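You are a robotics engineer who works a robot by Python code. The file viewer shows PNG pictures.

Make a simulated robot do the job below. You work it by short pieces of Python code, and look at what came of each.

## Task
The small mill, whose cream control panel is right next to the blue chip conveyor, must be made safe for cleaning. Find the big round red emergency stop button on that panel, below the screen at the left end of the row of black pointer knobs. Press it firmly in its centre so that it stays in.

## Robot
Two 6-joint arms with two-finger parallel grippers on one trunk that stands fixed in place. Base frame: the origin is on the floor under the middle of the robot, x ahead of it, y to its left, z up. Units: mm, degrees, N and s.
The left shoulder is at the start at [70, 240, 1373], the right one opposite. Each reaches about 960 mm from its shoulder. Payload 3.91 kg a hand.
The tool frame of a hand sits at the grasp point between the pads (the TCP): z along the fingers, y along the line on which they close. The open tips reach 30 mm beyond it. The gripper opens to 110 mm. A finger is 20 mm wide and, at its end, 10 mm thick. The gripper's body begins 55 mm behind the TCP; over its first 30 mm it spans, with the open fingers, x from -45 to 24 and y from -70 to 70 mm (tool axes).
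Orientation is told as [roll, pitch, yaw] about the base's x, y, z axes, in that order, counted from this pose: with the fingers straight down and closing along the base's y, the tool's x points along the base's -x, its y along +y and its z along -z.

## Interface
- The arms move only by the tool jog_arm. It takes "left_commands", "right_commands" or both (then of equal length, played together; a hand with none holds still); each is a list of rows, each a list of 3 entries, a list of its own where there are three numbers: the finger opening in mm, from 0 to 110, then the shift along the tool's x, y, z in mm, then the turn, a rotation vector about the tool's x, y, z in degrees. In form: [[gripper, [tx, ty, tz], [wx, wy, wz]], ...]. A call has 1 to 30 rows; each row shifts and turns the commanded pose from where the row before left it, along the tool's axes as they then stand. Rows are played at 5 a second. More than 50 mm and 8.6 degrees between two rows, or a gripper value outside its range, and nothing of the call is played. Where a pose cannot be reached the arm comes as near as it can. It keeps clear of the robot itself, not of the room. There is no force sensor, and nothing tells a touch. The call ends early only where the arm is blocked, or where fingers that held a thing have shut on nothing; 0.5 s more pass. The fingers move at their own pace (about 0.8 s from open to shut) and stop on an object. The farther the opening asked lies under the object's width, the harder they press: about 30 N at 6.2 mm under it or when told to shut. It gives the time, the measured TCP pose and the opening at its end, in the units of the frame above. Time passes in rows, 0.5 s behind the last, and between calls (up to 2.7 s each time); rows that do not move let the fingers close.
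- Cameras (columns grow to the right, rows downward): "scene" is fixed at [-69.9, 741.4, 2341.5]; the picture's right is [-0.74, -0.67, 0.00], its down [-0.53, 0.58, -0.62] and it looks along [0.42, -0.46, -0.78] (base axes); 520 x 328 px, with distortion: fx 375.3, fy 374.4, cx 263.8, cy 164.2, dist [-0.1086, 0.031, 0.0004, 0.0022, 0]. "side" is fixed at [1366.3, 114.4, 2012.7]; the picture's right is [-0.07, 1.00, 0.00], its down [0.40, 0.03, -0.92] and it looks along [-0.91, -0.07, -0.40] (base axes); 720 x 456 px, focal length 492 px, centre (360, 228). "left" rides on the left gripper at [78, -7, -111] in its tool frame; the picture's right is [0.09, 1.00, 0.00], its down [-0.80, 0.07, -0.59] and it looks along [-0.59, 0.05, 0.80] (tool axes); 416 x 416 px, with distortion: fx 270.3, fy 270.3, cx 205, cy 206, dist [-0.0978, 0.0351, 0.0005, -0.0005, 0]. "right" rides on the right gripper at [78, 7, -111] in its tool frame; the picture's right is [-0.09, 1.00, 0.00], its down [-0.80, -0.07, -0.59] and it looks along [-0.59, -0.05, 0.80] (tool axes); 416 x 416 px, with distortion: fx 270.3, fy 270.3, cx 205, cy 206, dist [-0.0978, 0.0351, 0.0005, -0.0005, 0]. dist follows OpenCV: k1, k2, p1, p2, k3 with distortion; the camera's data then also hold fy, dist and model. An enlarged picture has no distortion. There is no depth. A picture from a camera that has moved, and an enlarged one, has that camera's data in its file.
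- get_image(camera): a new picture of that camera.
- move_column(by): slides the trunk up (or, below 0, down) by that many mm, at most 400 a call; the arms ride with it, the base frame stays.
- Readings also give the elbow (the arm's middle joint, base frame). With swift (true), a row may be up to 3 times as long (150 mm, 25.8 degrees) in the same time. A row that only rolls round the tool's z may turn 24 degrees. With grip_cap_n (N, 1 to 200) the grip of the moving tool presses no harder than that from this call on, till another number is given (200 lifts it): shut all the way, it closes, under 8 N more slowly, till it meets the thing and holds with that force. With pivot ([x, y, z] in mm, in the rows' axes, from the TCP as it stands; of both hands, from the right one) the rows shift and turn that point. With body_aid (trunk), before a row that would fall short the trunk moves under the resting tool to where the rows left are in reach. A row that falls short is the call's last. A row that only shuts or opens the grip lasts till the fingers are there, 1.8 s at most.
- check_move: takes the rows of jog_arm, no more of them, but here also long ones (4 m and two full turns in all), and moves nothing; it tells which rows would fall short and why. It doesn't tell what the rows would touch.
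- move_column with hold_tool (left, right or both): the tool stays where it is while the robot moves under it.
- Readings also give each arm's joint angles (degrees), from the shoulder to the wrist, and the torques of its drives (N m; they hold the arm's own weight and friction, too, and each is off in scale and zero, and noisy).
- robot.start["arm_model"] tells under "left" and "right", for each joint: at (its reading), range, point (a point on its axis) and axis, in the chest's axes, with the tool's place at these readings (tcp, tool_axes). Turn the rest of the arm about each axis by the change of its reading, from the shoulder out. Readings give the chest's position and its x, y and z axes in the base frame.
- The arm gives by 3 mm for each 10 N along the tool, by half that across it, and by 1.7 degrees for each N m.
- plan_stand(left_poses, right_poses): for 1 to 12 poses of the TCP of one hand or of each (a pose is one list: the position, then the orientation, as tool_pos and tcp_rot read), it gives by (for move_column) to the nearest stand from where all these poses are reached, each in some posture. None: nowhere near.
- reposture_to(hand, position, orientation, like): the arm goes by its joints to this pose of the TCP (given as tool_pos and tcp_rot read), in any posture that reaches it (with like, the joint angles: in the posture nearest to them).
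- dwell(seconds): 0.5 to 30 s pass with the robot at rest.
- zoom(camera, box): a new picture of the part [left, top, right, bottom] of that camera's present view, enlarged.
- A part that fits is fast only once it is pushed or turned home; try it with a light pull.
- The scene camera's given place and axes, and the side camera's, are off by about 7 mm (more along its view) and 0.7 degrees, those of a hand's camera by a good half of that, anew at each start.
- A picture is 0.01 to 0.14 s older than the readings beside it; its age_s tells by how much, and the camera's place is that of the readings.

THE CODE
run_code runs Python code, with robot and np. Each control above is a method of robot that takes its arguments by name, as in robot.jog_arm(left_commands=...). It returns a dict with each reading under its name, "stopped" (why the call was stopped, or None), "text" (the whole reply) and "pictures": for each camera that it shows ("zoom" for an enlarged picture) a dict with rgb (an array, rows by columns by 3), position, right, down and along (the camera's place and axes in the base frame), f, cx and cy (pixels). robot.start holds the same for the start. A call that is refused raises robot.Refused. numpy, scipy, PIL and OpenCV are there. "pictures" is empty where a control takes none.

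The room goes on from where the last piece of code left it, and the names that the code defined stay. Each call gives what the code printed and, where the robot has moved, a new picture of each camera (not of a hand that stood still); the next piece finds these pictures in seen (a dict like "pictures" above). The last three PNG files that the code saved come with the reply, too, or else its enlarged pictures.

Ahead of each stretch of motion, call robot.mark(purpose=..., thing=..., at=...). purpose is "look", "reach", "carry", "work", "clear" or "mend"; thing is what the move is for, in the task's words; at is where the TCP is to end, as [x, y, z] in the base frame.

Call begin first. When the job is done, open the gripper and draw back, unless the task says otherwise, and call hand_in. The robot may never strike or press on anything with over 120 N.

Request:
begin()

```text
The code runs in /workdir/runs/start0.
time: 0.0
left_tool_pos: [359.1, 549.0, 1639.9]
left_tcp_rot: [0.1, 0.2, 0.0]
left_finger_gap: 110.3
left_joint angles: [11.2, 141.8, 0.0, 78.7, 139.8, -110.0, -7.4]
left_joint torques: [6.94, 14.06, -1.02, -6.61, 0.16, -0.03, 0.04]
left_elbow: [26.0, 492.3, 1694.4]
right_tool_pos: [439.9, -619.1, 1440.2]
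right_tcp_rot: [-0.1, 0.1, 0.0]
right_finger_gap: 109.8
right_joint angles: [2.5, 122.4, 0.0, 87.0, 122.2, -94.1, -2.6]
right_joint torques: [9.25, 18.69, -0.19, -4.62, 0.07, -0.19, -0.09]
right_elbow: [84.3, -586.3, 1596.4]
trunk travel left (down, up): [-868.0, 72.0]
chest position: [2.1, 0.6, 1373.6]
chest axes: [[1.0, 0.0, -0.0015], [0.0, 1.0, 0.0003], [0.0015, -0.0003, 1.0]]
at 0 s; pictures: scene, right, left, side
```

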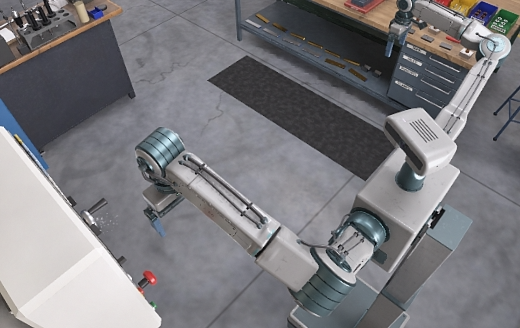

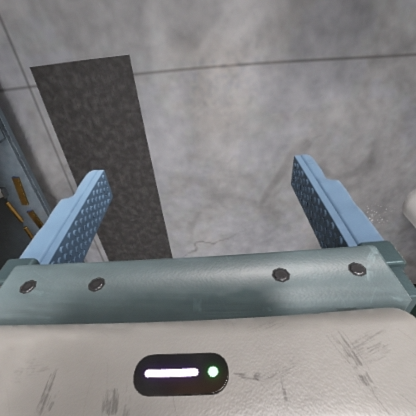

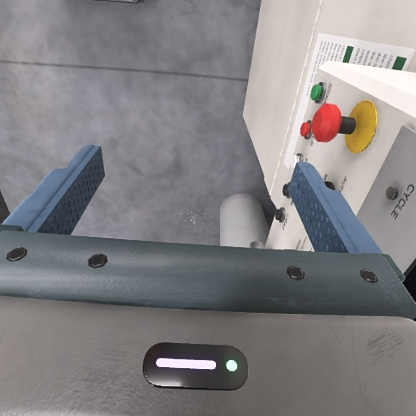

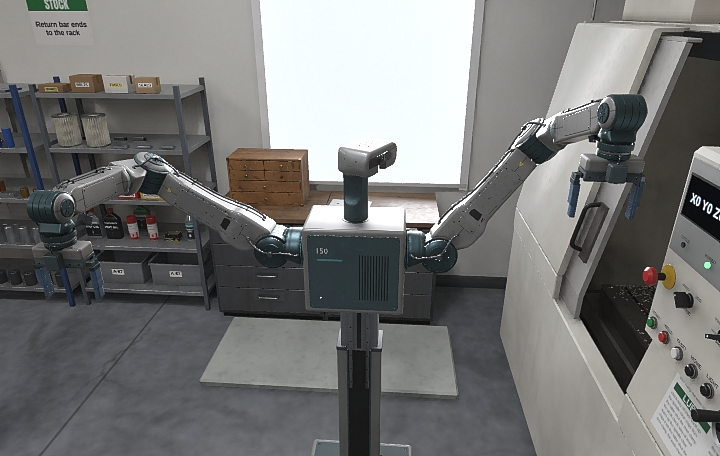

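```python
from PIL import Image
print(robot.start['arm_model'])
for k,v in robot.start['pictures'].items():
    print(k,{a:b for a,b in v.items() if a!='rgb'})
Z={}
Z['side']=robot.zoom(camera='side',box=[610,240,720,350])['pictures']['zoom']
Z['scene']=robot.zoom(camera='scene',box=[100,245,180,325])['pictures']['zoom']
Z['left']=robot.zoom(camera='left',box=[286,60,416,190])['pictures']['zoom']
for k,v in Z.items():
    print(k,v['rgb'].shape,{a:b for a,b in v.items() if a!='rgb'})
    Image.fromarray(v['rgb']).save(f'z_{k}.png')
```

```text
{'left': {'at': [11.18, 141.81, 0.0, 78.66, 139.82, -109.96, -7.43], 'range': [[-66.0, 170.0], [-23.0, 147.0], [0.0, 0.0], [2.0, 144.0], [-164.0, 164.0], [-115.0, 115.0], [-172.0, 172.0]], 'point': [[67.9, 166.2, 0.7], [67.9, 240.4, 0.7], [49.0, 316.5, 95.5], [24.5, 494.1, 320.6], [125.0, 520.2, 374.4], [352.9, 550.0, 458.4], [353.1, 550.0, 403.4]], 'axis': [[0.0, -1.0, 0.0003], [0.9807, 0.0001, 0.1954], [0.0, 0.0, 0.0], [0.1208, 0.7857, -0.6066], [-0.9314, -0.1217, -0.3432], [0.1293, -0.9916, 0.0007], [-0.002, 0.0005, 1.0]], 'slides': [False, False, False, False, False, False, False], 'tcp': [353.3, 549.9, 268.4], 'tool_axes': [[-1.0, -0.0001, -0.002], [-0.0001, 1.0, -0.0005], [0.002, -0.0005, -1.0]]}, 'right': {'at': [2.53, 122.4, 0.0, 86.96, 122.24, -94.13, -2.57], 'range': [[-66.0, 170.0], [-23.0, 147.0], [0.0, 0.0], [2.0, 144.0], [-164.0, 164.0], [-115.0, 115.0], [-172.0, 172.0]], 'point': [[67.9, -165.4, 0.8], [67.9, -239.6, 0.9], [64.9, -343.4, 66.7], [77.8, -585.7, 221.3], [191.1, -607.7, 240.5], [435.0, -618.6, 258.6], [435.1, -618.6, 203.6]], 'axis': [[0.0, -1.0, 0.0003], [-0.999, 0.0, -0.0456], [0.0, 0.0, 0.0], [-0.0385, 0.5361, 0.8433], [0.9963, -0.0447, 0.0739], [-0.0449, -0.999, 0.0004], [0.002, -0.0004, -1.0]], 'slides':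 [False, False, False, False, False, False, False], 'tcp': [435.3, -618.7, 68.6], 'tool_axes': [[-1.0, 0.0, -0.002], [0.0, 1.0, -0.0004], [0.002, -0.0004, -1.0]]}}
scene {'position': array([ -69.9,  741.4, 2341.5]), 'right': array([-0.7395, -0.6731,  0.    ]), 'down': array([-0.526 ,  0.5779, -0.624 ]), 'along': array([ 0.42  , -0.4614, -0.7814]), 'f': 375.3, 'cx': 263.8, 'cy': 164.2, 'fy': 374.4, 'dist': array([-0.1086,  0.031 ,  0.0004,  0.0022,  0.    ]), 'model': 'radial', 'age_s': 0.029}
right {'position': array([ 361.5, -611.7, 1551.2]), 'right': array([8.90e-02, 9.96e-01, 6.00e-04]), 'down': array([ 0.8015, -0.0719,  0.5936]), 'along': array([ 0.5913, -0.0523, -0.8048]), 'f': 270.3, 'cx': 205.0, 'cy': 206.0, 'fy': 270.3, 'dist': array([-0.0978,  0.0351,  0.0005, -0.0005,  0.    ]), 'model': 'radial', 'age_s': 0.018}
left {'position': array([ 280.6,  541.7, 1753.1]), 'right': array([-8.95e-02,  9.96e-01,  2.00e-04]), 'down': array([0.8016, 0.0718, 0.5935]), 'along': array([ 0.5912,  0.0533, -0.8047]), 'f': 270.3, 'cx': 205.0, 'cy': 206.0, 'fy': 270.3, 'dist': array([-0.0978,  0.0351,  0.0005, -0.0005,  0.    ]), 'model': 'radial', 'age_s': 0.037}
side {'position': array([1366.3,  114.4, 2012.7]), 'right': array([-0.0739,  0.9973,  0.    ]), 'down': array([ 0.3982,  0.0295, -0.9168]), 'along': array([-0.9143, -0.0677, -0.3993]), 'f': 492.2, 'cx': 360.0, 'cy': 228.0, 'age_s': 0.031}
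side (456, 720, 3) {'position': array([1366.3,  114.4, 2012.7]), 'right': array([-0.0739,  0.9973,  0.    ]), 'down': array([ 0.3982,  0.0295, -0.9168]), 'along': array([-0.9143, -0.0677, -0.3993]), 'f': 2040.2, 'cx': -772.4, 'cy': -49.7, 'age_s': 0.031}
scene (327, 520, 3) {'position': array([ -69.9,  741.4, 2341.5]), 'right': array([-0.7395, -0.6731,  0.    ]), 'down': array([-0.526 ,  0.5779, -0.624 ]), 'along': array([ 0.42  , -0.4614, -0.7814]), 'f': 1427.8, 'cx': 746.8, 'cy': -311.8, 'age_s': 0.029}
left (416, 416, 3) {'position': array([ 280.6,  541.7, 1753.1]), 'right': array([-8.95e-02,  9.96e-01,  2.00e-04]), 'down': array([0.8016, 0.0718, 0.5935]), 'along': array([ 0.5912,  0.0533, -0.8047]), 'f': 780.7, 'cx': -236.2, 'cy': 456.9, 'age_s': 0.037}
at 0 s; pictures: z_side.png, z_scene.png, z_left.png
```

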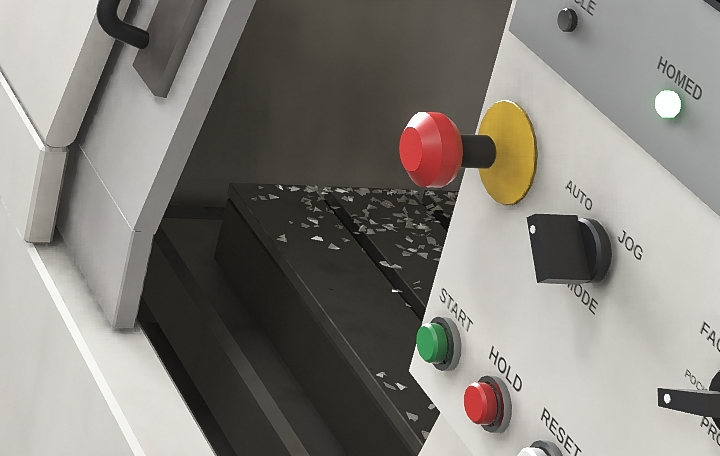

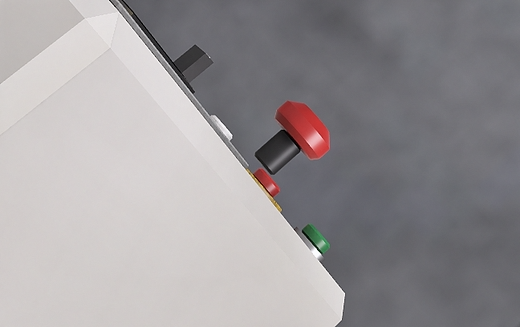

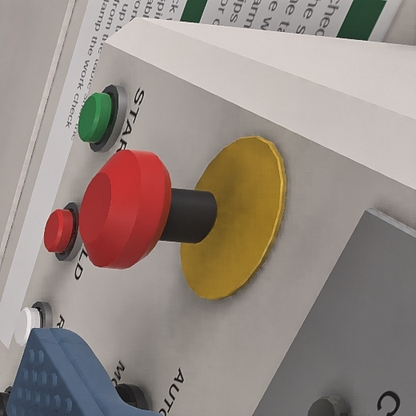

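```python
Z['side2']=robot.zoom(camera='side',box=[520,140,720,456])['pictures']['zoom']
Z['scene2']=robot.zoom(camera='scene',box=[0,90,200,328])['pictures']['zoom']
Z['side3']=robot.zoom(camera='side',box=[630,300,720,410])['pictures']['zoom']
for k in ['side2','scene2','side3']:
    v=Z[k]
    print(k,v['rgb'].shape,{a:b for a,b in v.items() if a!='rgb'})
    Image.fromarray(v['rgb']).resize((v['rgb'].shape[1]*2,v['rgb'].shape[0]*2),Image.LANCZOS).save(f'z_{k}.png')
def ray(c,u,v):
    d=c['along']+c['right']*(u-c['cx'])/c['f']+c['down']*(v-c['cy'])/c['f']
    return np.array(c['position']),d/np.linalg.norm(d)
def tri(obs):
    A=np.zeros((3,3));b=np.zeros(3);R=[]
    for c,u,v in obs:
        o,d=ray(c,u,v);M=np.eye(3)-np.outer(d,d);A+=M;b+=M@o;R.append((o,M))
    p=np.linalg.solve(A,b)
    return p,[round(float(np.linalg.norm(M@(p-o))),1) for o,M in R]
def proj(c,p):
    q=np.array(p)-c['position'];z=q@c['along']
    return np.stack([c['cx']+c['f']*(q@c['right'])/z,c['cy']+c['f']*(q@c['down'])/z],-1)
print('cap',tri([(Z['side'],411,149),(Z['left'],96,207),(Z['scene'],311,121)]))
print('cap2',tri([(Z['side'],411,149),(Z['left'],96,207)]))
print('yellow',tri([(Z['side'],507,152),(Z['left'],232,218)]))
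print('green',tri([(Z['side'],425,343),(Z['left'],89,117),(Z['scene'],319,236)]))
print('red',tri([(Z['side'],474,403),(Z['left'],53,230),(Z['scene'],269,180)]))
```

```text
side2 (456, 720, 3) {'position': array([1366.3,  114.4, 2012.7]), 'right': array([-0.0739,  0.9973,  0.    ]), 'down': array([ 0.3982,  0.0295, -0.9168]), 'along': array([-0.9143, -0.0677, -0.3993]), 'f': 710.2, 'cx': 200.5, 'cy': 127.0, 'age_s': 0.031}
scene2 (327, 520, 3) {'position': array([ -69.9,  741.4, 2341.5]), 'right': array([-0.7395, -0.6731,  0.    ]), 'down': array([-0.526 ,  0.5779, -0.624 ]), 'along': array([ 0.42  , -0.4614, -0.7814]), 'f': 481.0, 'cx': 364.9, 'cy': 101.2, 'age_s': 0.029}
side3 (456, 720, 3) {'position': array([1366.3,  114.4, 2012.7]), 'right': array([-0.0739,  0.9973,  0.    ]), 'down': array([ 0.3982,  0.0295, -0.9168]), 'along': array([-0.9143, -0.0677, -0.3993]), 'f': 2040.2, 'cx': -772.4, 'cy': -298.5, 'age_s': 0.031}
cap (array([ 363.52022287,  670.64623876, 1478.18681076]), [4.4, 3.2, 1.4])
cap2 (array([ 363.96929703,  671.26504801, 1478.17745397]), [3.8, 3.8])
yellow (array([ 363.46427489,  721.38579712, 1477.72240891]), [3.6, 3.6])
green (array([ 357.80689734,  707.68802838, 1353.56126079]), [5.1, 1.6, 3.6])
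red (array([ 414.08864822,  707.6669907 , 1353.7532802 ]), [5.3, 1.8, 3.5])
at 0 s; pictures: z_side2.png, z_scene2.png, z_side3.png
```

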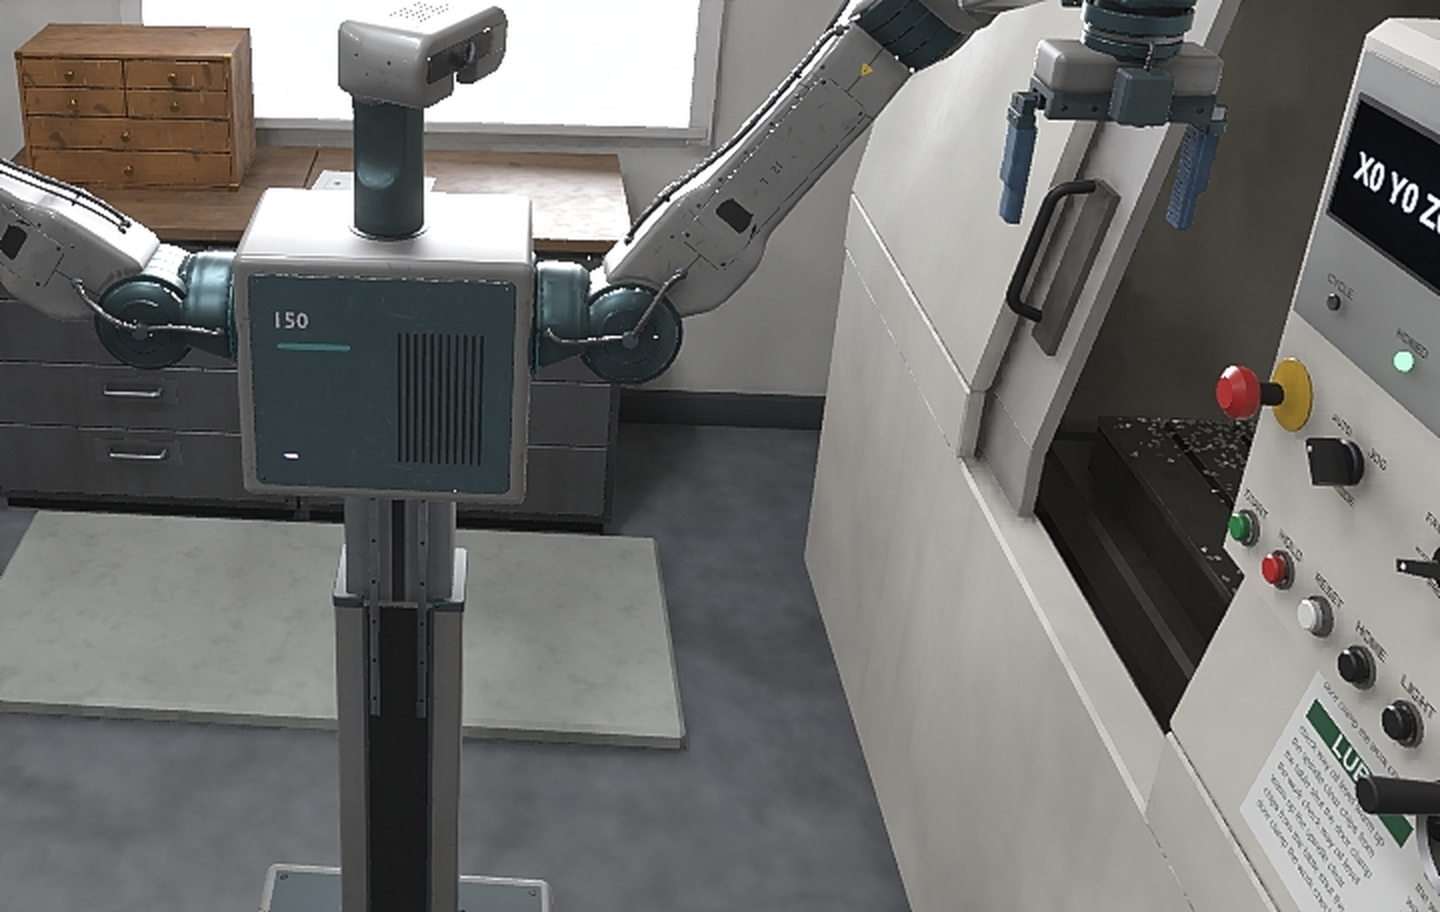

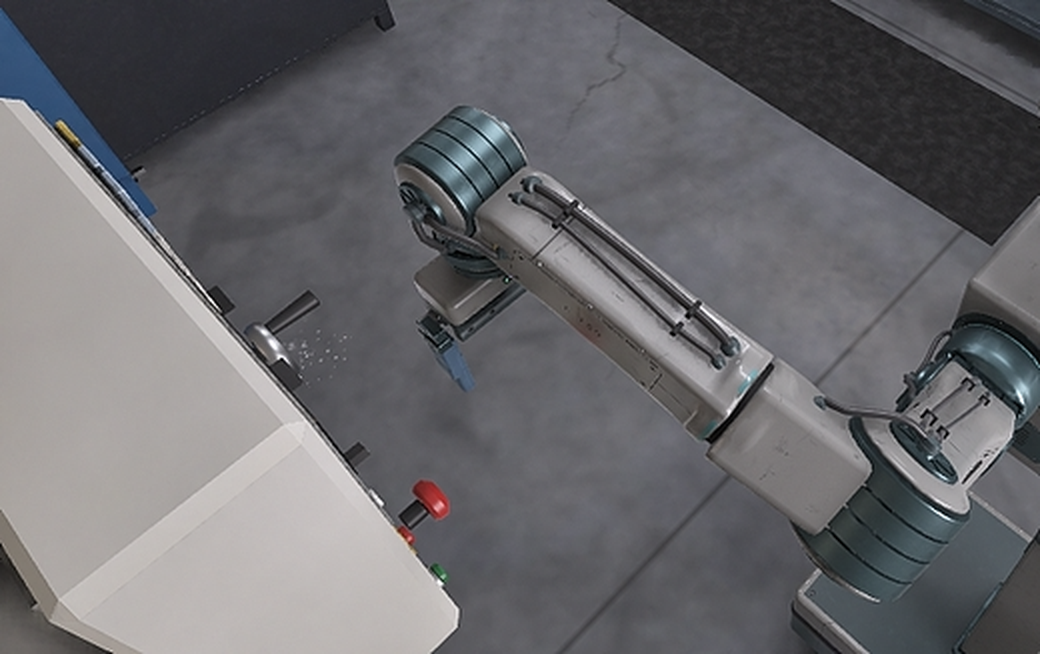

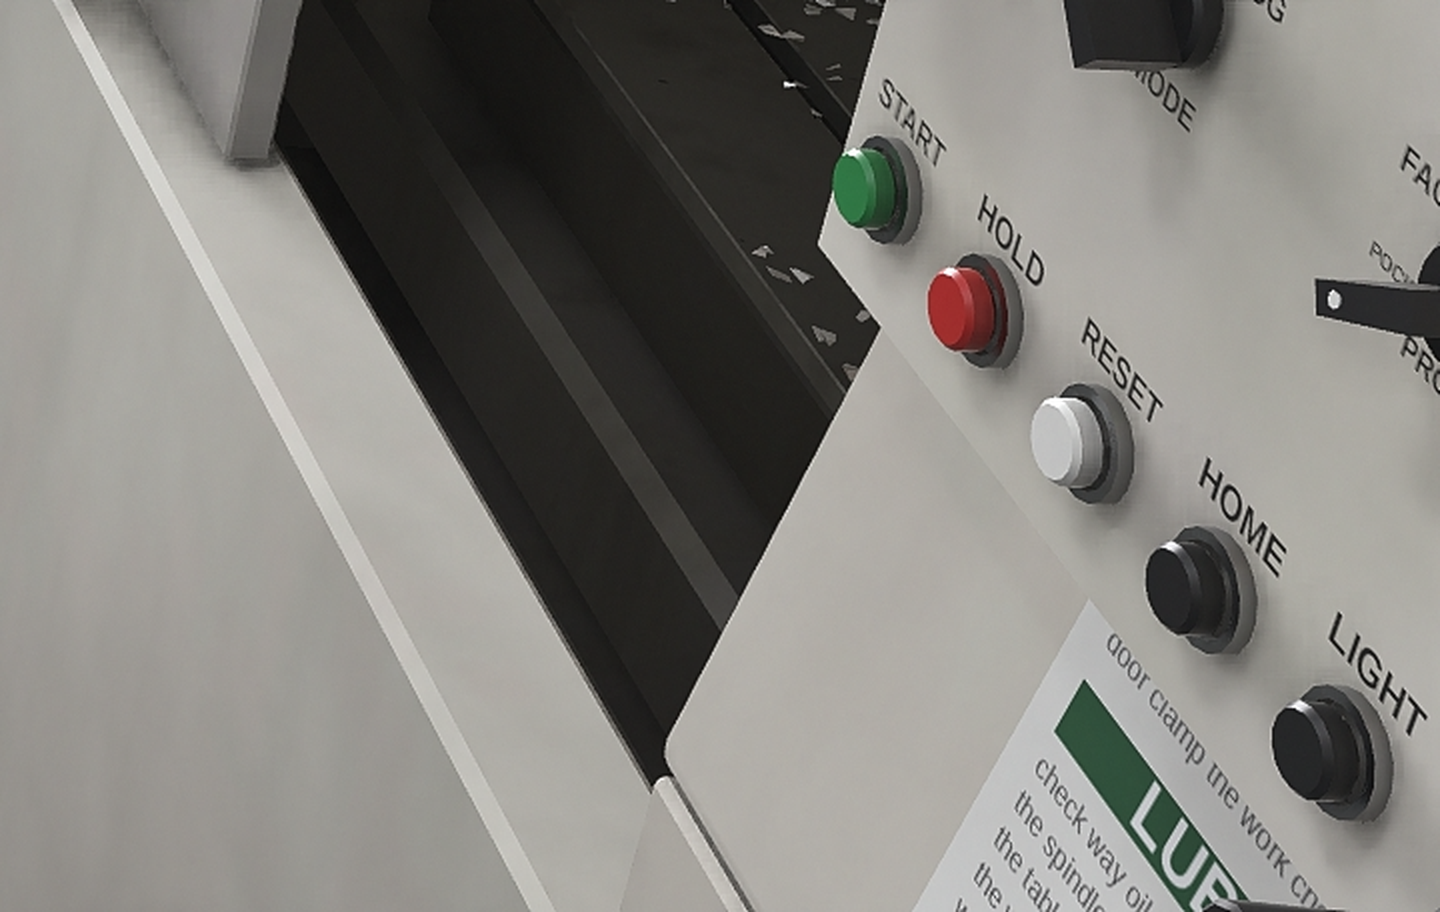

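```python
from scipy.spatial.transform import Rotation as Rot
from scipy.optimize import least_squares
R0=np.diag([-1.,1,-1])
def Rof(rpy): return Rot.from_euler('xyz',rpy,degrees=True).as_matrix()@R0
am=robot.start['arm_model']['left']
Cp=np.array(robot.start['chest position']);Ca=np.array(robot.start['chest axes']).T
def fk(q):
    R=np.eye(3);t=np.zeros(3);pts=[]
    for i in range(7):
        p=np.array(am['point'][i]);a=np.array(am['axis'][i]);pts.append(Cp+Ca@(R@p+t))
        if np.linalg.norm(a)<.5: continue
        Ri=Rot.from_rotvec(a/np.linalg.norm(a)*np.radians(q[i]-am['at'][i])).as_matrix()
        t=R@(p-Ri@p)+t;R=R@Ri
    return Cp+Ca@(R@np.array(am['tcp'])+t),Ca@R@np.array(am['tool_axes']).T,pts
def ik(p,R,q0):
    def f(q):
        a,b,_=fk(q);return np.r_[a-p,300*Rot.from_matrix(b@R.T).as_rotvec(),q[2]]
    s=least_squares(f,q0);return s.x,s.cost
def rows_from(p,R,poses,g):
    rows=[]
    for i,(p1,R1) in enumerate(poses):
        rows.append([float(g[i] if hasattr(g,'__len__') else g),(R.T@(p1-p)).tolist(),Rot.from_matrix(R.T@R1).as_rotvec(degrees=True).tolist()]);p,R=p1,R1
    return rows
def line(p,R,p1,R1,S):
    w=Rot.from_matrix(R.T@R1).as_rotvec()
    return [(p+(p1-p)*s,R@Rot.from_rotvec(w*s).as_matrix()) for s in S]
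p=np.array(robot.start['left_tool_pos']);R=Rof(robot.start['left_tcp_rot'])
w=np.array([.35,.7]+[1]*10+[.7,.35]);S=np.cumsum(w)/w.sum()
for rpy in ([90,0,0],[90,30,0]):
    poses=line(p,R,np.array([363.5,595,1478]),Rof(rpy),S)
    q=np.array(am['at'])
    for a,b in poses:
        q,c=ik(a,b,q);print(np.round(q),round(c,2),np.round(fk(q)[2][3]),np.round(fk(q)[2][5]))
    print(robot.check_move(left_commands=rows_from(p,R,poses,0)+[[0,[0,0,70],[0,0,0]]])['text'])
```

```text
[  11.  142.    0.   81.  138. -108.   -7.] 0.0 [  27.  493. 1696.] [ 360.  541. 1825.]
[  12.  142.   -0.   84.  133. -106.   -6.] 0.0 [  21.  492. 1695.] [ 360.  527. 1814.]
[  13.  142.   -0.   89.  126. -103.   -4.] 0.0 [  15.  492. 1694.] [ 360.  507. 1796.]
[  14.  142.   -0.   95.  120. -101.   -1.] 0.0 [  10.  493. 1693.] [ 361.  487. 1774.]
[ 15. 142.  -0. 100. 112. -99.   2.] 0.0 [   6.  495. 1690.] [ 361.  469. 1750.]
[ 15. 141.   0. 105. 105. -99.   6.] 0.0 [   6.  500. 1687.] [ 361.  452. 1723.]
[ 15. 140.   0. 110.  97. -99.  10.] 0.0 [   8.  506. 1682.] [ 362.  438. 1693.]
[  14.  138.    0.  115.   89. -100.   14.] 0.0 [  13.  515. 1675.] [ 362.  425. 1661.]
[  13.  136.   -0.  120.   80. -103.   18.] 0.0 [  22.  527. 1665.] [ 362.  415. 1627.]
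[  12.  133.    0.  124.   71. -107.   21.] 0.0 [  33.  543. 1650.] [ 363.  408. 1592.]
[  10.  129.   -0.  127.   61. -113.   23.] 0.0 [  47.  561. 1630.] [ 363.  404. 1555.]
[   7.  123.    0.  130.   49. -120.   22.] 0.0 [  62.  583. 1601.] [ 363.  403. 1518.]
[   5.  119.   -0.  132.   40. -125.   20.] 0.0 [  72.  599. 1575.] [ 363.  404. 1491.]
[   4.  117.   -0.  132.   34. -127.   18.] 0.0 [  77.  608. 1559.] [ 363.  405. 1478.]
left hand would fall short: row 12, 13, 14, 15 (row 12: joint 5 at its end (1 is at the shoulder); short by 11.0 mm and 6.0 degrees; the last pose is in reach with the trunk moved by -150.0 mm; with body_aid the robot looks for a place from which the rows are in reach)
[  11.  142.    0.   80.  138. -109.   -8.] 0.0 [  29.  492. 1696.] [ 362.  542. 1825.]
[  11.  143.   -0.   83.  133. -108.   -9.] 0.0 [  27.  490. 1698.] [ 366.  527. 1814.]
[  11.  143.   -0.   88.  127. -106.   -9.] 0.0 [  25.  488. 1699.] [ 372.  507. 1796.]
[  12.  143.    0.   93.  120. -104.   -9.] 0.0 [  23.  487. 1700.] [ 376.  488. 1774.]
[  12.  143.    0.   98.  114. -103.   -8.] 0.0 [  23.  488. 1699.] [ 379.  470. 1749.]
[  12.  143.    0.  103.  107. -102.   -7.] 0.0 [  24.  490. 1697.] [ 381.  453. 1722.]
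[  11.  142.    0.  108.   99. -102.   -5.] 0.0 [  26.  495. 1694.] [ 382.  438. 1692.]
[  11.  140.    0.  113.   92. -103.   -3.] 0.0 [  31.  503. 1688.] [ 382.  426. 1660.]
[  10.  138.    0.  117.   83. -105.   -1.] 0.0 [  38.  514. 1679.] [ 380.  416. 1626.]
[   9.  135.    0.  122.   74. -109.   -0.] 0.0 [  47.  530. 1665.] [ 378.  408. 1591.]
[   7.  131.   -0.  126.   64. -114.   -1.] 0.0 [  57.  550. 1644.] [ 374.  404. 1554.]
[   5.  125.    0.  129.   51. -120.   -4.] 0.0 [  68.  576. 1612.] [ 369.  403. 1517.]
[   4.  120.    0.  131.   41. -125.   -8.] 0.0 [  74.  597. 1579.] [ 366.  404. 1491.]
[   4.  117.   -0.  132.   34. -127.  -12.] 0.0 [  77.  608. 1559.] [ 363.  405. 1478.]
left hand would fall short: row 12, 13, 14, 15 (row 12: joint 5 at its end (1 is at the shoulder); short by 11.0 mm and 6.0 degrees; the last pose is in reach with the trunk moved by -150.0 mm; with body_aid the robot looks for a place from which the rows are in reach)
at 0 s; pictures: scene, side
```

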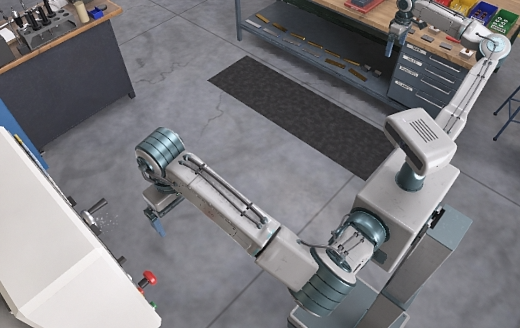

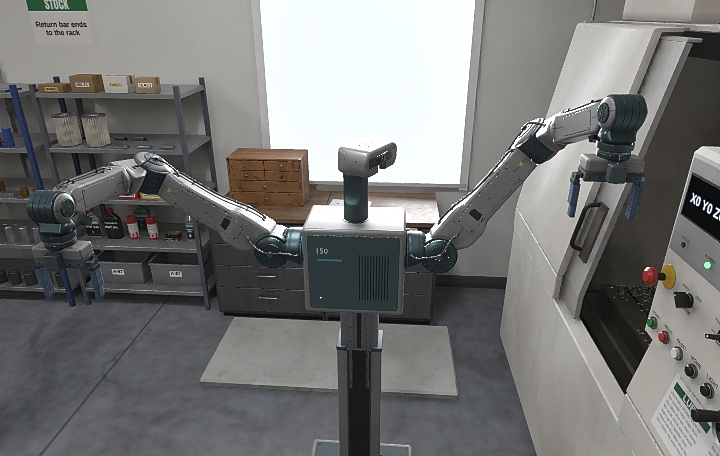

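```python
Cp0=Cp.copy()
for dz in (0,-120,-160,-200,-240):
    Cp=Cp0+[0,0,dz]
    for rpy in ([90,0,0],[90,0,-8],[82,0,0],[75,0,0],[78,0,-12]):
        out=[]
        for ty in (625,700):
            Rr=Rof(rpy);pp=np.array([363.5,ty,1478])-30*Rr[:,2]
            q,c=ik(pp,Rr,np.array([12,133,0,124,71,-107,21.]));out.append((np.round(q).astype(int).tolist(),np.round(fk(q)[2][3]).astype(int).tolist()))
        print(dz,rpy,out)
Cp=Cp0.copy()
print(robot.plan_stand(left_poses=[[363.5,595,1478,90,0,0],[363.5,670,1478,90,0,0]])['text'])
```

```text
0 [90, 0, 0] [([4, 117, 0, 132, 34, -127, 18], [77, 608, 1559]), ([19, 90, 0, 123, 0, -125, -19], [89, 651, 1381])]
0 [90, 0, -8] [([22, 90, 0, 136, 4, -129, -19], [89, 651, 1382]), ([21, 90, 0, 125, 3, -121, -20], [89, 651, 1381])]
0 [82, 0, 0] [([7, 120, 0, 130, 47, -121, 21], [65, 594, 1583]), ([25, 90, 0, 122, 9, -126, -20], [88, 651, 1382])]
0 [75, 0, 0] [([9, 123, 0, 128, 56, -117, 21], [53, 586, 1597]), ([29, 90, 0, 121, 16, -127, -20], [88, 651, 1384])]
0 [78, 0, -12] [([31, 90, 0, 134, 21, -128, -18], [87, 651, 1384]), ([31, 90, 0, 123, 19, -121, -22], [87, 651, 1384])]
-120 [90, 0, 0] [([11, 134, 0, 123, 50, -113, 13], [32, 534, 1540]), ([19, 116, 0, 117, 29, -114, -7], [31, 610, 1430])]
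-120 [90, 0, -8] [([18, 128, 0, 127, 43, -110, 6], [9, 565, 1499]), ([32, 102, 0, 120, 18, -112, -23], [42, 642, 1338])]
-120 [82, 0, 0] [([13, 138, 0, 120, 60, -108, 13], [23, 516, 1556]), ([18, 122, 0, 114, 43, -110, -2], [22, 589, 1467])]
-120 [75, 0, 0] [([13, 140, 0, 117, 68, -104, 12], [16, 504, 1565]), ([18, 126, 0, 110, 53, -107, -1], [16, 573, 1490])]
-120 [78, 0, -12] [([23, 131, 0, 123, 59, -102, 3], [-16, 548, 1513]), ([31, 113, 0, 116, 41, -106, -16], [6, 620, 1400])]
-160 [90, 0, 0] [([13, 140, 0, 119, 53, -108, 10], [21, 507, 1523]), ([18, 124, 0, 113, 36, -109, -4], [19, 580, 1440])]
-160 [90, 0, -8] [([19, 135, 0, 122, 49, -104, 5], [-5, 533, 1493]), ([26, 117, 0, 116, 31, -105, -13], [7, 607, 1388])]
-160 [82, 0, 0] [([13, 143, 0, 115, 64, -104, 9], [14, 490, 1536]), ([17, 129, 0, 109, 49, -105, -2], [14, 559, 1468])]
-160 [75, 0, 0] [([14, 145, 0, 112, 72, -101, 7], [9, 479, 1543]), ([16, 132, 0, 105, 59, -102, -3], [11, 544, 1485])]
-160 [78, 0, -12] [([22, 138, 0, 118, 64, -96, 1], [-27, 516, 1504]), ([27, 123, 0, 111, 50, -99, -13], [-14, 584, 1423])]
-200 [90, 0, 0] [([13, 144, 0, 114, 57, -104, 7], [12, 481, 1502]), ([17, 131, 0, 108, 42, -104, -4], [12, 551, 1437])]
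-200 [90, 0, -8] [([19, 140, 0, 118, 53, -99, 3], [-15, 503, 1479]), ([24, 126, 0, 111, 39, -99, -10], [-7, 574, 1402])]
-200 [82, 0, 0] [([14, 147, 0, 110, 67, -100, 5], [8, 465, 1513]), ([16, 135, 0, 104, 54, -101, -4], [10, 531, 1459])]
-200 [75, 0, 0] [([14, 149, 0, 106, 75, -98, 2], [6, 455, 1519]), ([15, 138, 0, 100, 63, -99, -6], [10, 517, 1472])]
-200 [78, 0, -12] [([22, 143, 0, 113, 68, -92, -3], [-33, 486, 1487]), ([24, 131, 0, 106, 57, -93, -13], [-23, 551, 1427])]
-240 [90, 0, 0] [([14, 148, 0, 109, 60, -100, 3], [7, 457, 1478]), ([16, 137, 0, 103, 47, -99, -6], [9, 523, 1426])]
-240 [90, 0, -8] [([19, 145, 0, 112, 57, -95, 0], [-21, 475, 1459]), ([22, 133, 0, 106, 45, -94, -10], [-14, 542, 1400])]
-240 [82, 0, 0] [([14, 151, 0, 105, 69, -97, 0], [5, 442, 1486]), ([15, 140, 0, 99, 58, -97, -7], [10, 504, 1443])]
-240 [75, 0, 0] [([13, 152, 0, 100, 77, -96, -3], [6, 434, 1491]), ([14, 142, 0, 94, 67, -95, -9], [12, 492, 1454])]
-240 [78, 0, -12] [([21, 148, 0, 107, 72, -88, -7], [-34, 459, 1466]), ([22, 137, 0, 100, 62, -89, -15], [-25, 521, 1419])]
by: -200.0
at 0 s; pictures: scene, side
```

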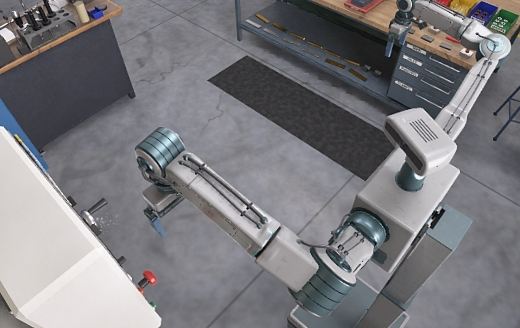

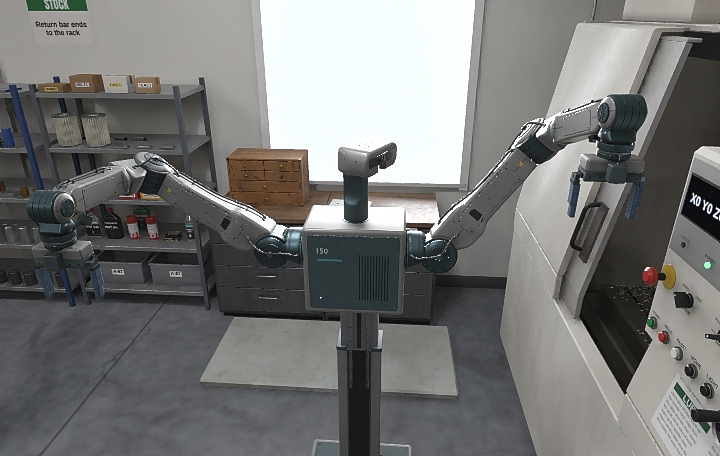

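```python
Cp=Cp0+[0,0,-165]
poses=line(p+[0,0,-165],R,np.array([363.5,600,1478]),Rof([90,0,0]),S)
q=np.array(am['at'])
for a,b in poses:
    q,c=ik(a,b,q)
    ymax=max((a+b@np.array(v))[1] for v in ([0,70,30],[0,75,-55],[0,-70,30]))
    print(np.round(q),round(c,2),np.round(fk(q)[2][3]),np.round(fk(q)[2][5]),round(ymax))
```

```text
[  11.  143.    0.   80.  138. -109.   -8.] 0.0 [  28.  490. 1533.] [ 360.  542. 1665.] 623
[  11.  144.    0.   82.  134. -107.   -8.] 0.0 [  25.  484. 1537.] [ 360.  527. 1663.] 627
[  12.  145.    0.   85.  128. -105.   -8.] 0.0 [  21.  476. 1542.] [ 360.  507. 1659.] 633
[  12.  146.   -0.   88.  122. -103.   -7.] 0.0 [  16.  469. 1546.] [ 361.  488. 1651.] 638
[  13.  147.    0.   91.  116. -101.   -6.] 0.0 [  12.  464. 1549.] [ 361.  471. 1640.] 642
[ 13. 148.   0.  95. 110. -99.  -4.] 0.0 [   9.  460. 1551.] [ 361.  454. 1627.] 644
[ 14. 148.   0.  98. 104. -98.  -2.] 0.0 [   6.  457. 1552.] [ 362.  440. 1611.] 645
[ 14. 148.   0. 102.  97. -97.   1.] 0.0 [   5.  457. 1552.] [ 362.  428. 1592.] 645
[ 14. 148.   0. 106.  89. -98.   3.] 0.0 [   5.  460. 1550.] [ 362.  419. 1572.] 644
[ 14. 147.  -0. 109.  81. -99.   6.] 0.0 [   6.  466. 1547.] [ 363.  412. 1550.] 642
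[  14.  145.    0.  112.   73. -101.    8.] 0.0 [   9.  476. 1540.] [ 363.  408. 1527.] 639
[  14.  143.   -0.  115.   63. -104.    9.] 0.0 [  13.  490. 1531.] [ 363.  407. 1504.] 635
[  13.  140.   -0.  117.   56. -107.    9.] 0.0 [  17.  502. 1521.] [ 363.  409. 1487.] 632
[  13.  139.    0.  118.   53. -108.    9.] 0.0 [  19.  510. 1516.] [ 363.  410. 1478.] 630
at 0 s; pictures: none, as the robot has not moved
```

```python
pre=np.array([363.5,600,1478]);Rp=Rof([90,0,0])
robot.mark(purpose='reach',thing='red emergency stop button',at=pre.tolist())
r=robot.move_column(by=-160);print(r['text'])
p=np.array(r['left_tool_pos']);R=Rof(r['left_tcp_rot'])
poses=[(a+np.array([0,-6,-25])*np.sin(np.pi*s),b) for (a,b),s in zip(line(p,R,pre,Rp,S),S)]
rows=rows_from(p,R,poses,0)
c=robot.check_move(left_commands=rows);print(c['text'])
if 'would fall short' not in c['text'] and not r['stopped']:
    r=robot.jog_arm(left_commands=rows);print(r['text'])
```

```text
time: 2.7
left_tool_pos: [357.7, 547.9, 1480.1]
left_tcp_rot: [0.1, 0.2, 0.0]
left_finger_gap: 110.3
left_joint angles: [11.2, 141.9, 0.0, 78.6, 139.9, -110.1, -7.5]
left_joint torques: [7.27, 13.98, -1.17, -5.83, 0.15, -0.03, 0.0]
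left_elbow: [28.2, 494.5, 1534.7]
right_tool_pos: [439.6, -619.7, 1279.4]
right_tcp_rot: [-0.1, 0.1, 0.0]
right_finger_gap: 109.8
right_joint angles: [2.4, 122.6, 0.0, 86.8, 122.4, -94.2, -2.7]
right_joint torques: [8.97, 18.83, 0.82, -4.19, 0.02, -0.16, -0.01]
right_elbow: [80.2, -587.4, 1434.2]
trunk travel left (down, up): [-708.0, 232.0]
chest position: [1.4, -0.6, 1212.6]
chest axes: [[1.0, 0.0, -0.0013], [0.0, 1.0, 0.0003], [0.0013, -0.0003, 1.0]]
every row is in reach
time: 6.8
left_tool_pos: [362.7, 602.7, 1479.5]
left_tcp_rot: [89.9, -0.2, 0.1]
left_finger_gap: 0.0
left_joint angles: [13.8, 137.8, 0.0, 118.3, 51.6, -108.6, 8.3]
left_joint torques: [7.06, 12.69, -1.0, -7.5, -0.79, -0.17, -0.12]
left_elbow: [17.4, 514.2, 1512.1]
right_tool_pos: [439.4, -619.9, 1279.0]
right_tcp_rot: [-0.1, 0.1, 0.0]
right_finger_gap: 109.8
right_joint angles: [2.4, 122.5, 0.0, 86.9, 122.4, -94.2, -2.6]
right_joint torques: [8.79, 19.62, 0.26, -4.73, 0.05, -0.07, -0.05]
right_elbow: [80.2, -587.4, 1434.2]
left joints allow a turn about the tool's z of: [180.0, -160.0]
trunk travel left (down, up): [-708.0, 232.0]
chest position: [1.6, -0.7, 1212.5]
chest axes: [[1.0, 0.0, -0.0015], [0.0, 1.0, 0.0004], [0.0015, -0.0004, 1.0]]
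at 7 s; pictures: scene, right, left, side
```

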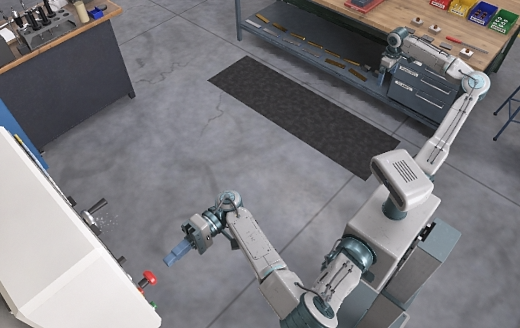

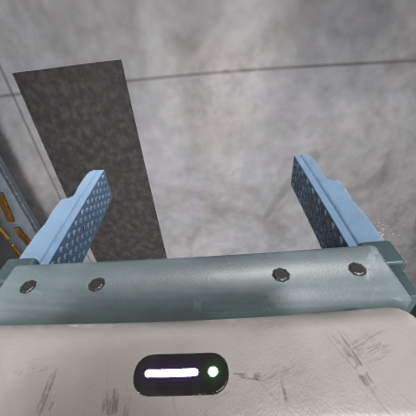

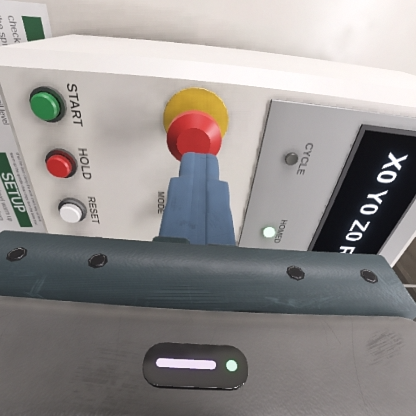

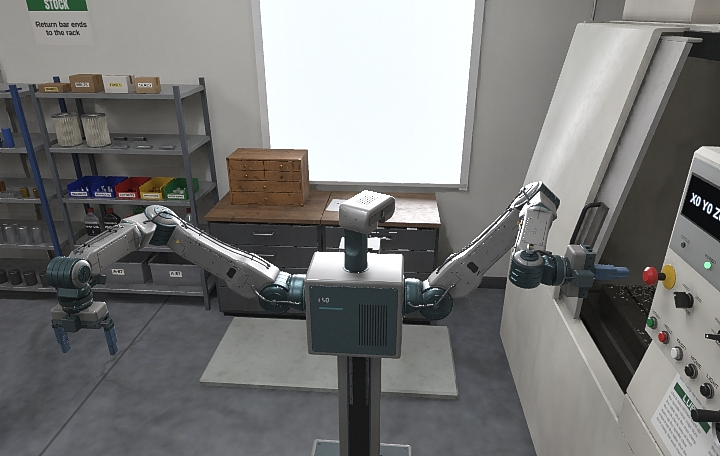

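```python
Y={}
Y['side']=robot.zoom(camera='side',box=[585,238,705,314])['pictures']['zoom']
Y['scene']=robot.zoom(camera='scene',box=[115,242,202,297])['pictures']['zoom']
Y['left']=robot.zoom(camera='left',box=[140,75,255,190])['pictures']['zoom']
p=np.array(r['left_tool_pos']);R=Rof(r['left_tcp_rot'])
for k,v in Y.items():
    print(k,v['f'],'tip',2*proj(v,p+30*R[:,2]),'cap',2*proj(v,[363.5,671,1478]))
    print([np.round(2*proj(v,p+R@np.array([a,b,30]))).tolist() for a in (-10,10) for b in (-10,10)])
    Image.fromarray(v['rgb']).resize((v['rgb'].shape[1]*2,v['rgb'].shape[0]*2),Image.LANCZOS).save(f'y_{k}.png')
```

```text
side 2953.0 tip [486.61070009 443.50096241] cap [700.87312769 460.05642693]
[[498.0, 517.0], [521.0, 422.0], [453.0, 465.0], [476.0, 370.0]]
scene 2089.5 tip [585.54777337 267.512235  ] cap [440.71372412 394.46222477]
[[567.0, 257.0], [547.0, 219.0], [624.0, 316.0], [605.0, 278.0]]
left 948.0 tip [447.6115015  682.30428602] cap [436.90492873 507.52642621]
[[326.0, 773.0], [550.0, 790.0], [337.0, 565.0], [578.0, 586.0]]
at 7 s; pictures: y_side.png, y_scene.png, y_left.png
```

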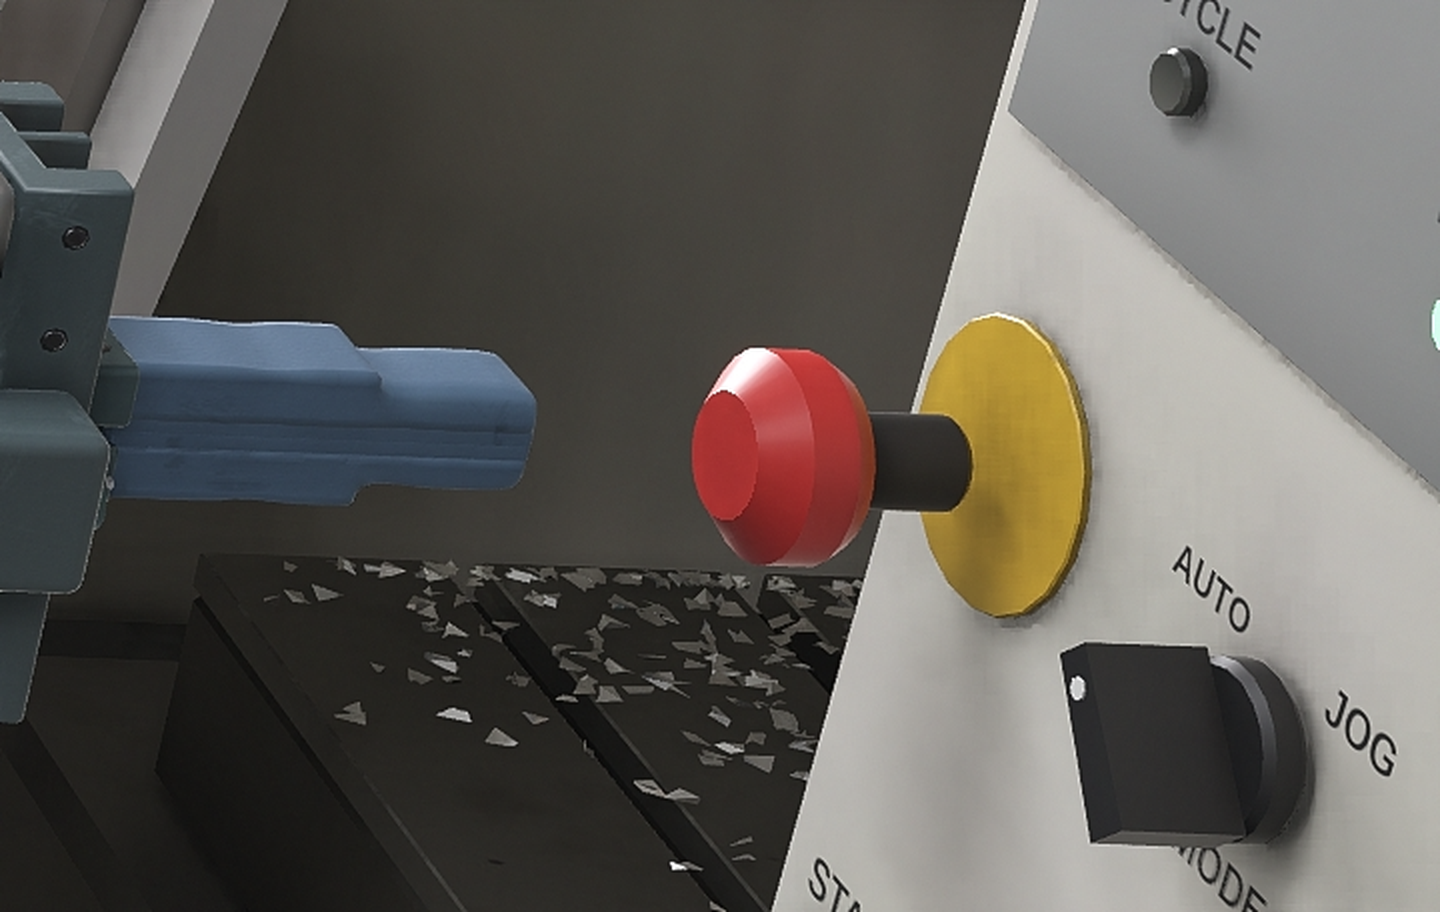

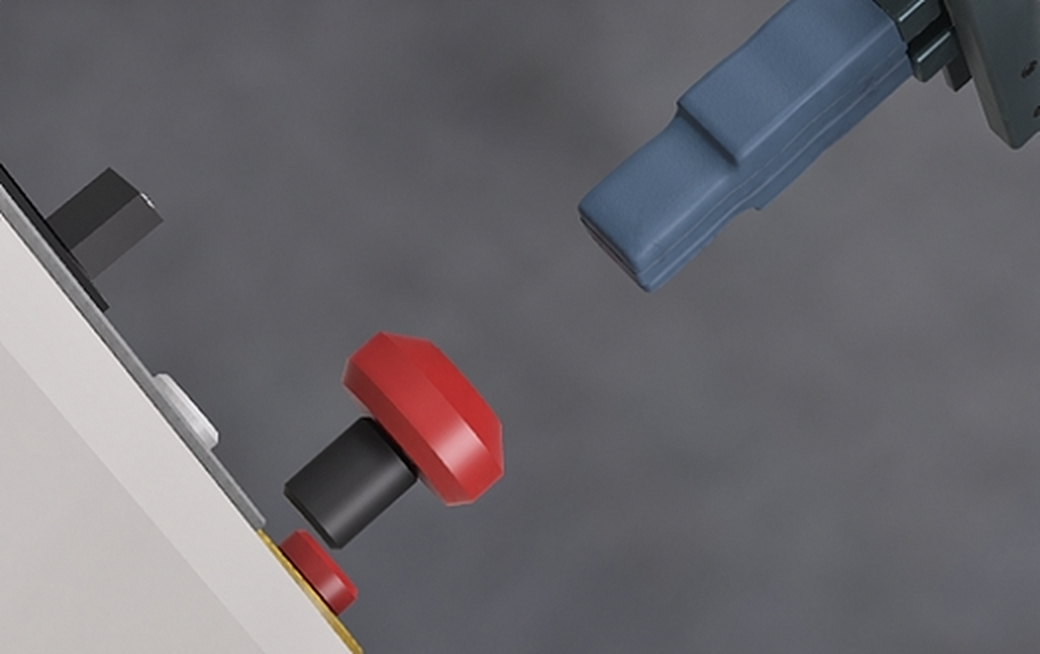

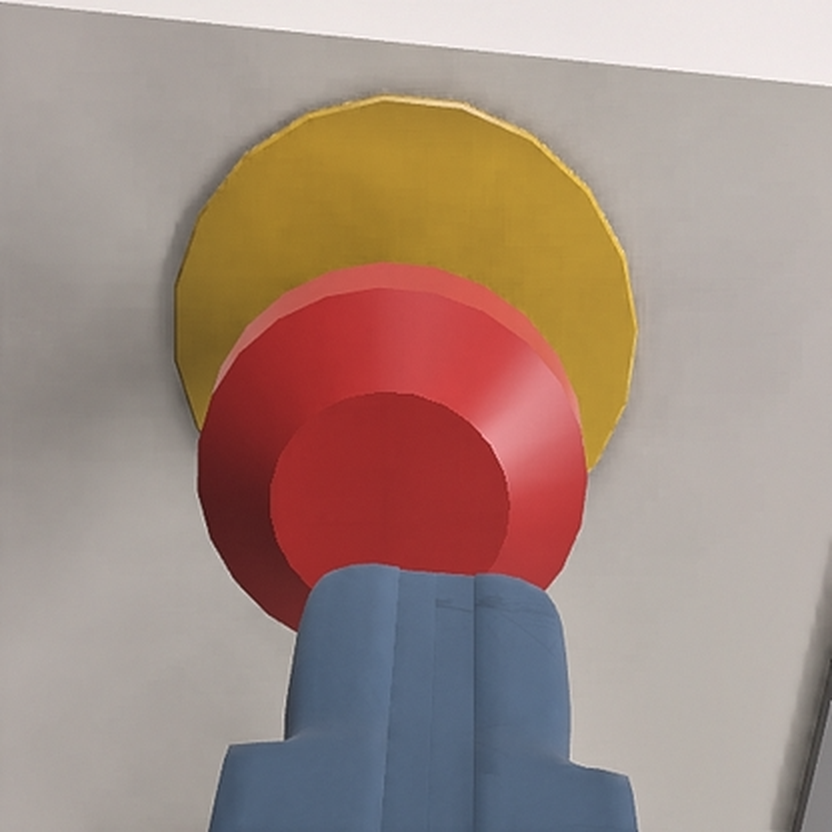

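```python
cap,e=tri([(Y['side'],706/2,478/2),(Y['scene'],438/2,397/2),(Y['left'],410/2,507/2)]);print(cap,e)
print('disc',tri([(Y['side'],(1003-20)/2,(466+23)/2),(Y['left'],(406+20)/2,(316+4)/2)]))
def onz(c,u,v,z):
    o,d=ray(c,u,v);return o+d*(z-o[2])/d[2]
print('stem end',onz(Y['scene'],(309-28)/2,(520+16)/2,cap[2]),'cap back',onz(Y['scene'],(393-28)/2,(447+16)/2,cap[2]))
```

```text
[ 364.58181532  671.93451763 1475.18047693] [0.3, 0.4, 0.5]
disc (array([ 362.14179077,  722.94705019, 1474.60312141]), [1.2, 1.2])
stem end [ 364.74445646  711.88784619 1475.18047693] cap back [ 364.56150964  690.70179692 1475.18047693]
at 7 s; pictures: none, as the robot has not moved
```

```python
robot.mark(purpose='work',thing='red emergency stop button',at=[364.3,662,1475.2])
pts=[[363.3,610,1477.9],[364,621,1475.9],[364.3,631,1475.2]]+[[364.3,y,1475.2] for y in (638,643,647,651,655,659,662)]
rows=rows_from(p,R,[(np.array(a),Rp) for a in pts],0)
r=robot.jog_arm(left_commands=rows);print(r['text'])
def shots():
    for k,b in (('side',[585,238,705,314]),('scene',[115,242,202,297]),('left',[140,75,255,190])):
        v=robot.zoom(camera=k,box=b)['pictures']['zoom']
        Image.fromarray(v['rgb']).resize((v['rgb'].shape[1]*2,v['rgb'].shape[0]*2),Image.LANCZOS).save(f'w_{k}.png')
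shots()
```

```text
time: 9.0
left_tool_pos: [365.2, 649.7, 1475.0]
left_tcp_rot: [89.9, 0.3, 0.0]
left_finger_gap: 0.0
left_joint angles: [16.9, 126.2, 0.0, 114.4, 39.1, -109.6, -2.0]
left_joint torques: [9.28, 15.51, -1.11, -12.26, -2.74, 0.71, -0.03]
left_elbow: [18.8, 571.0, 1450.7]
right_tool_pos: [439.7, -624.3, 1276.6]
right_tcp_rot: [0.3, 0.1, 0.0]
right_finger_gap: 109.8
right_joint angles: [2.4, 122.6, 0.0, 86.9, 122.5, -94.1, -2.6]
right_joint torques: [9.63, 19.74, 0.14, -4.44, 0.01, -0.06, 0.11]
right_elbow: [82.7, -585.9, 1435.2]
left joints allow a turn about the tool's z of: [170.0, -170.0]
trunk travel left (down, up): [-708.0, 232.0]
chest position: [1.5, -5.1, 1211.8]
chest axes: [[1.0, -0.0003, -0.0016], [0.0003, 1.0, 0.0044], [0.0016, -0.0044, 1.0]]
at 9 s; pictures: scene, right, left, side, w_side.png, w_scene.png, w_left.png
```

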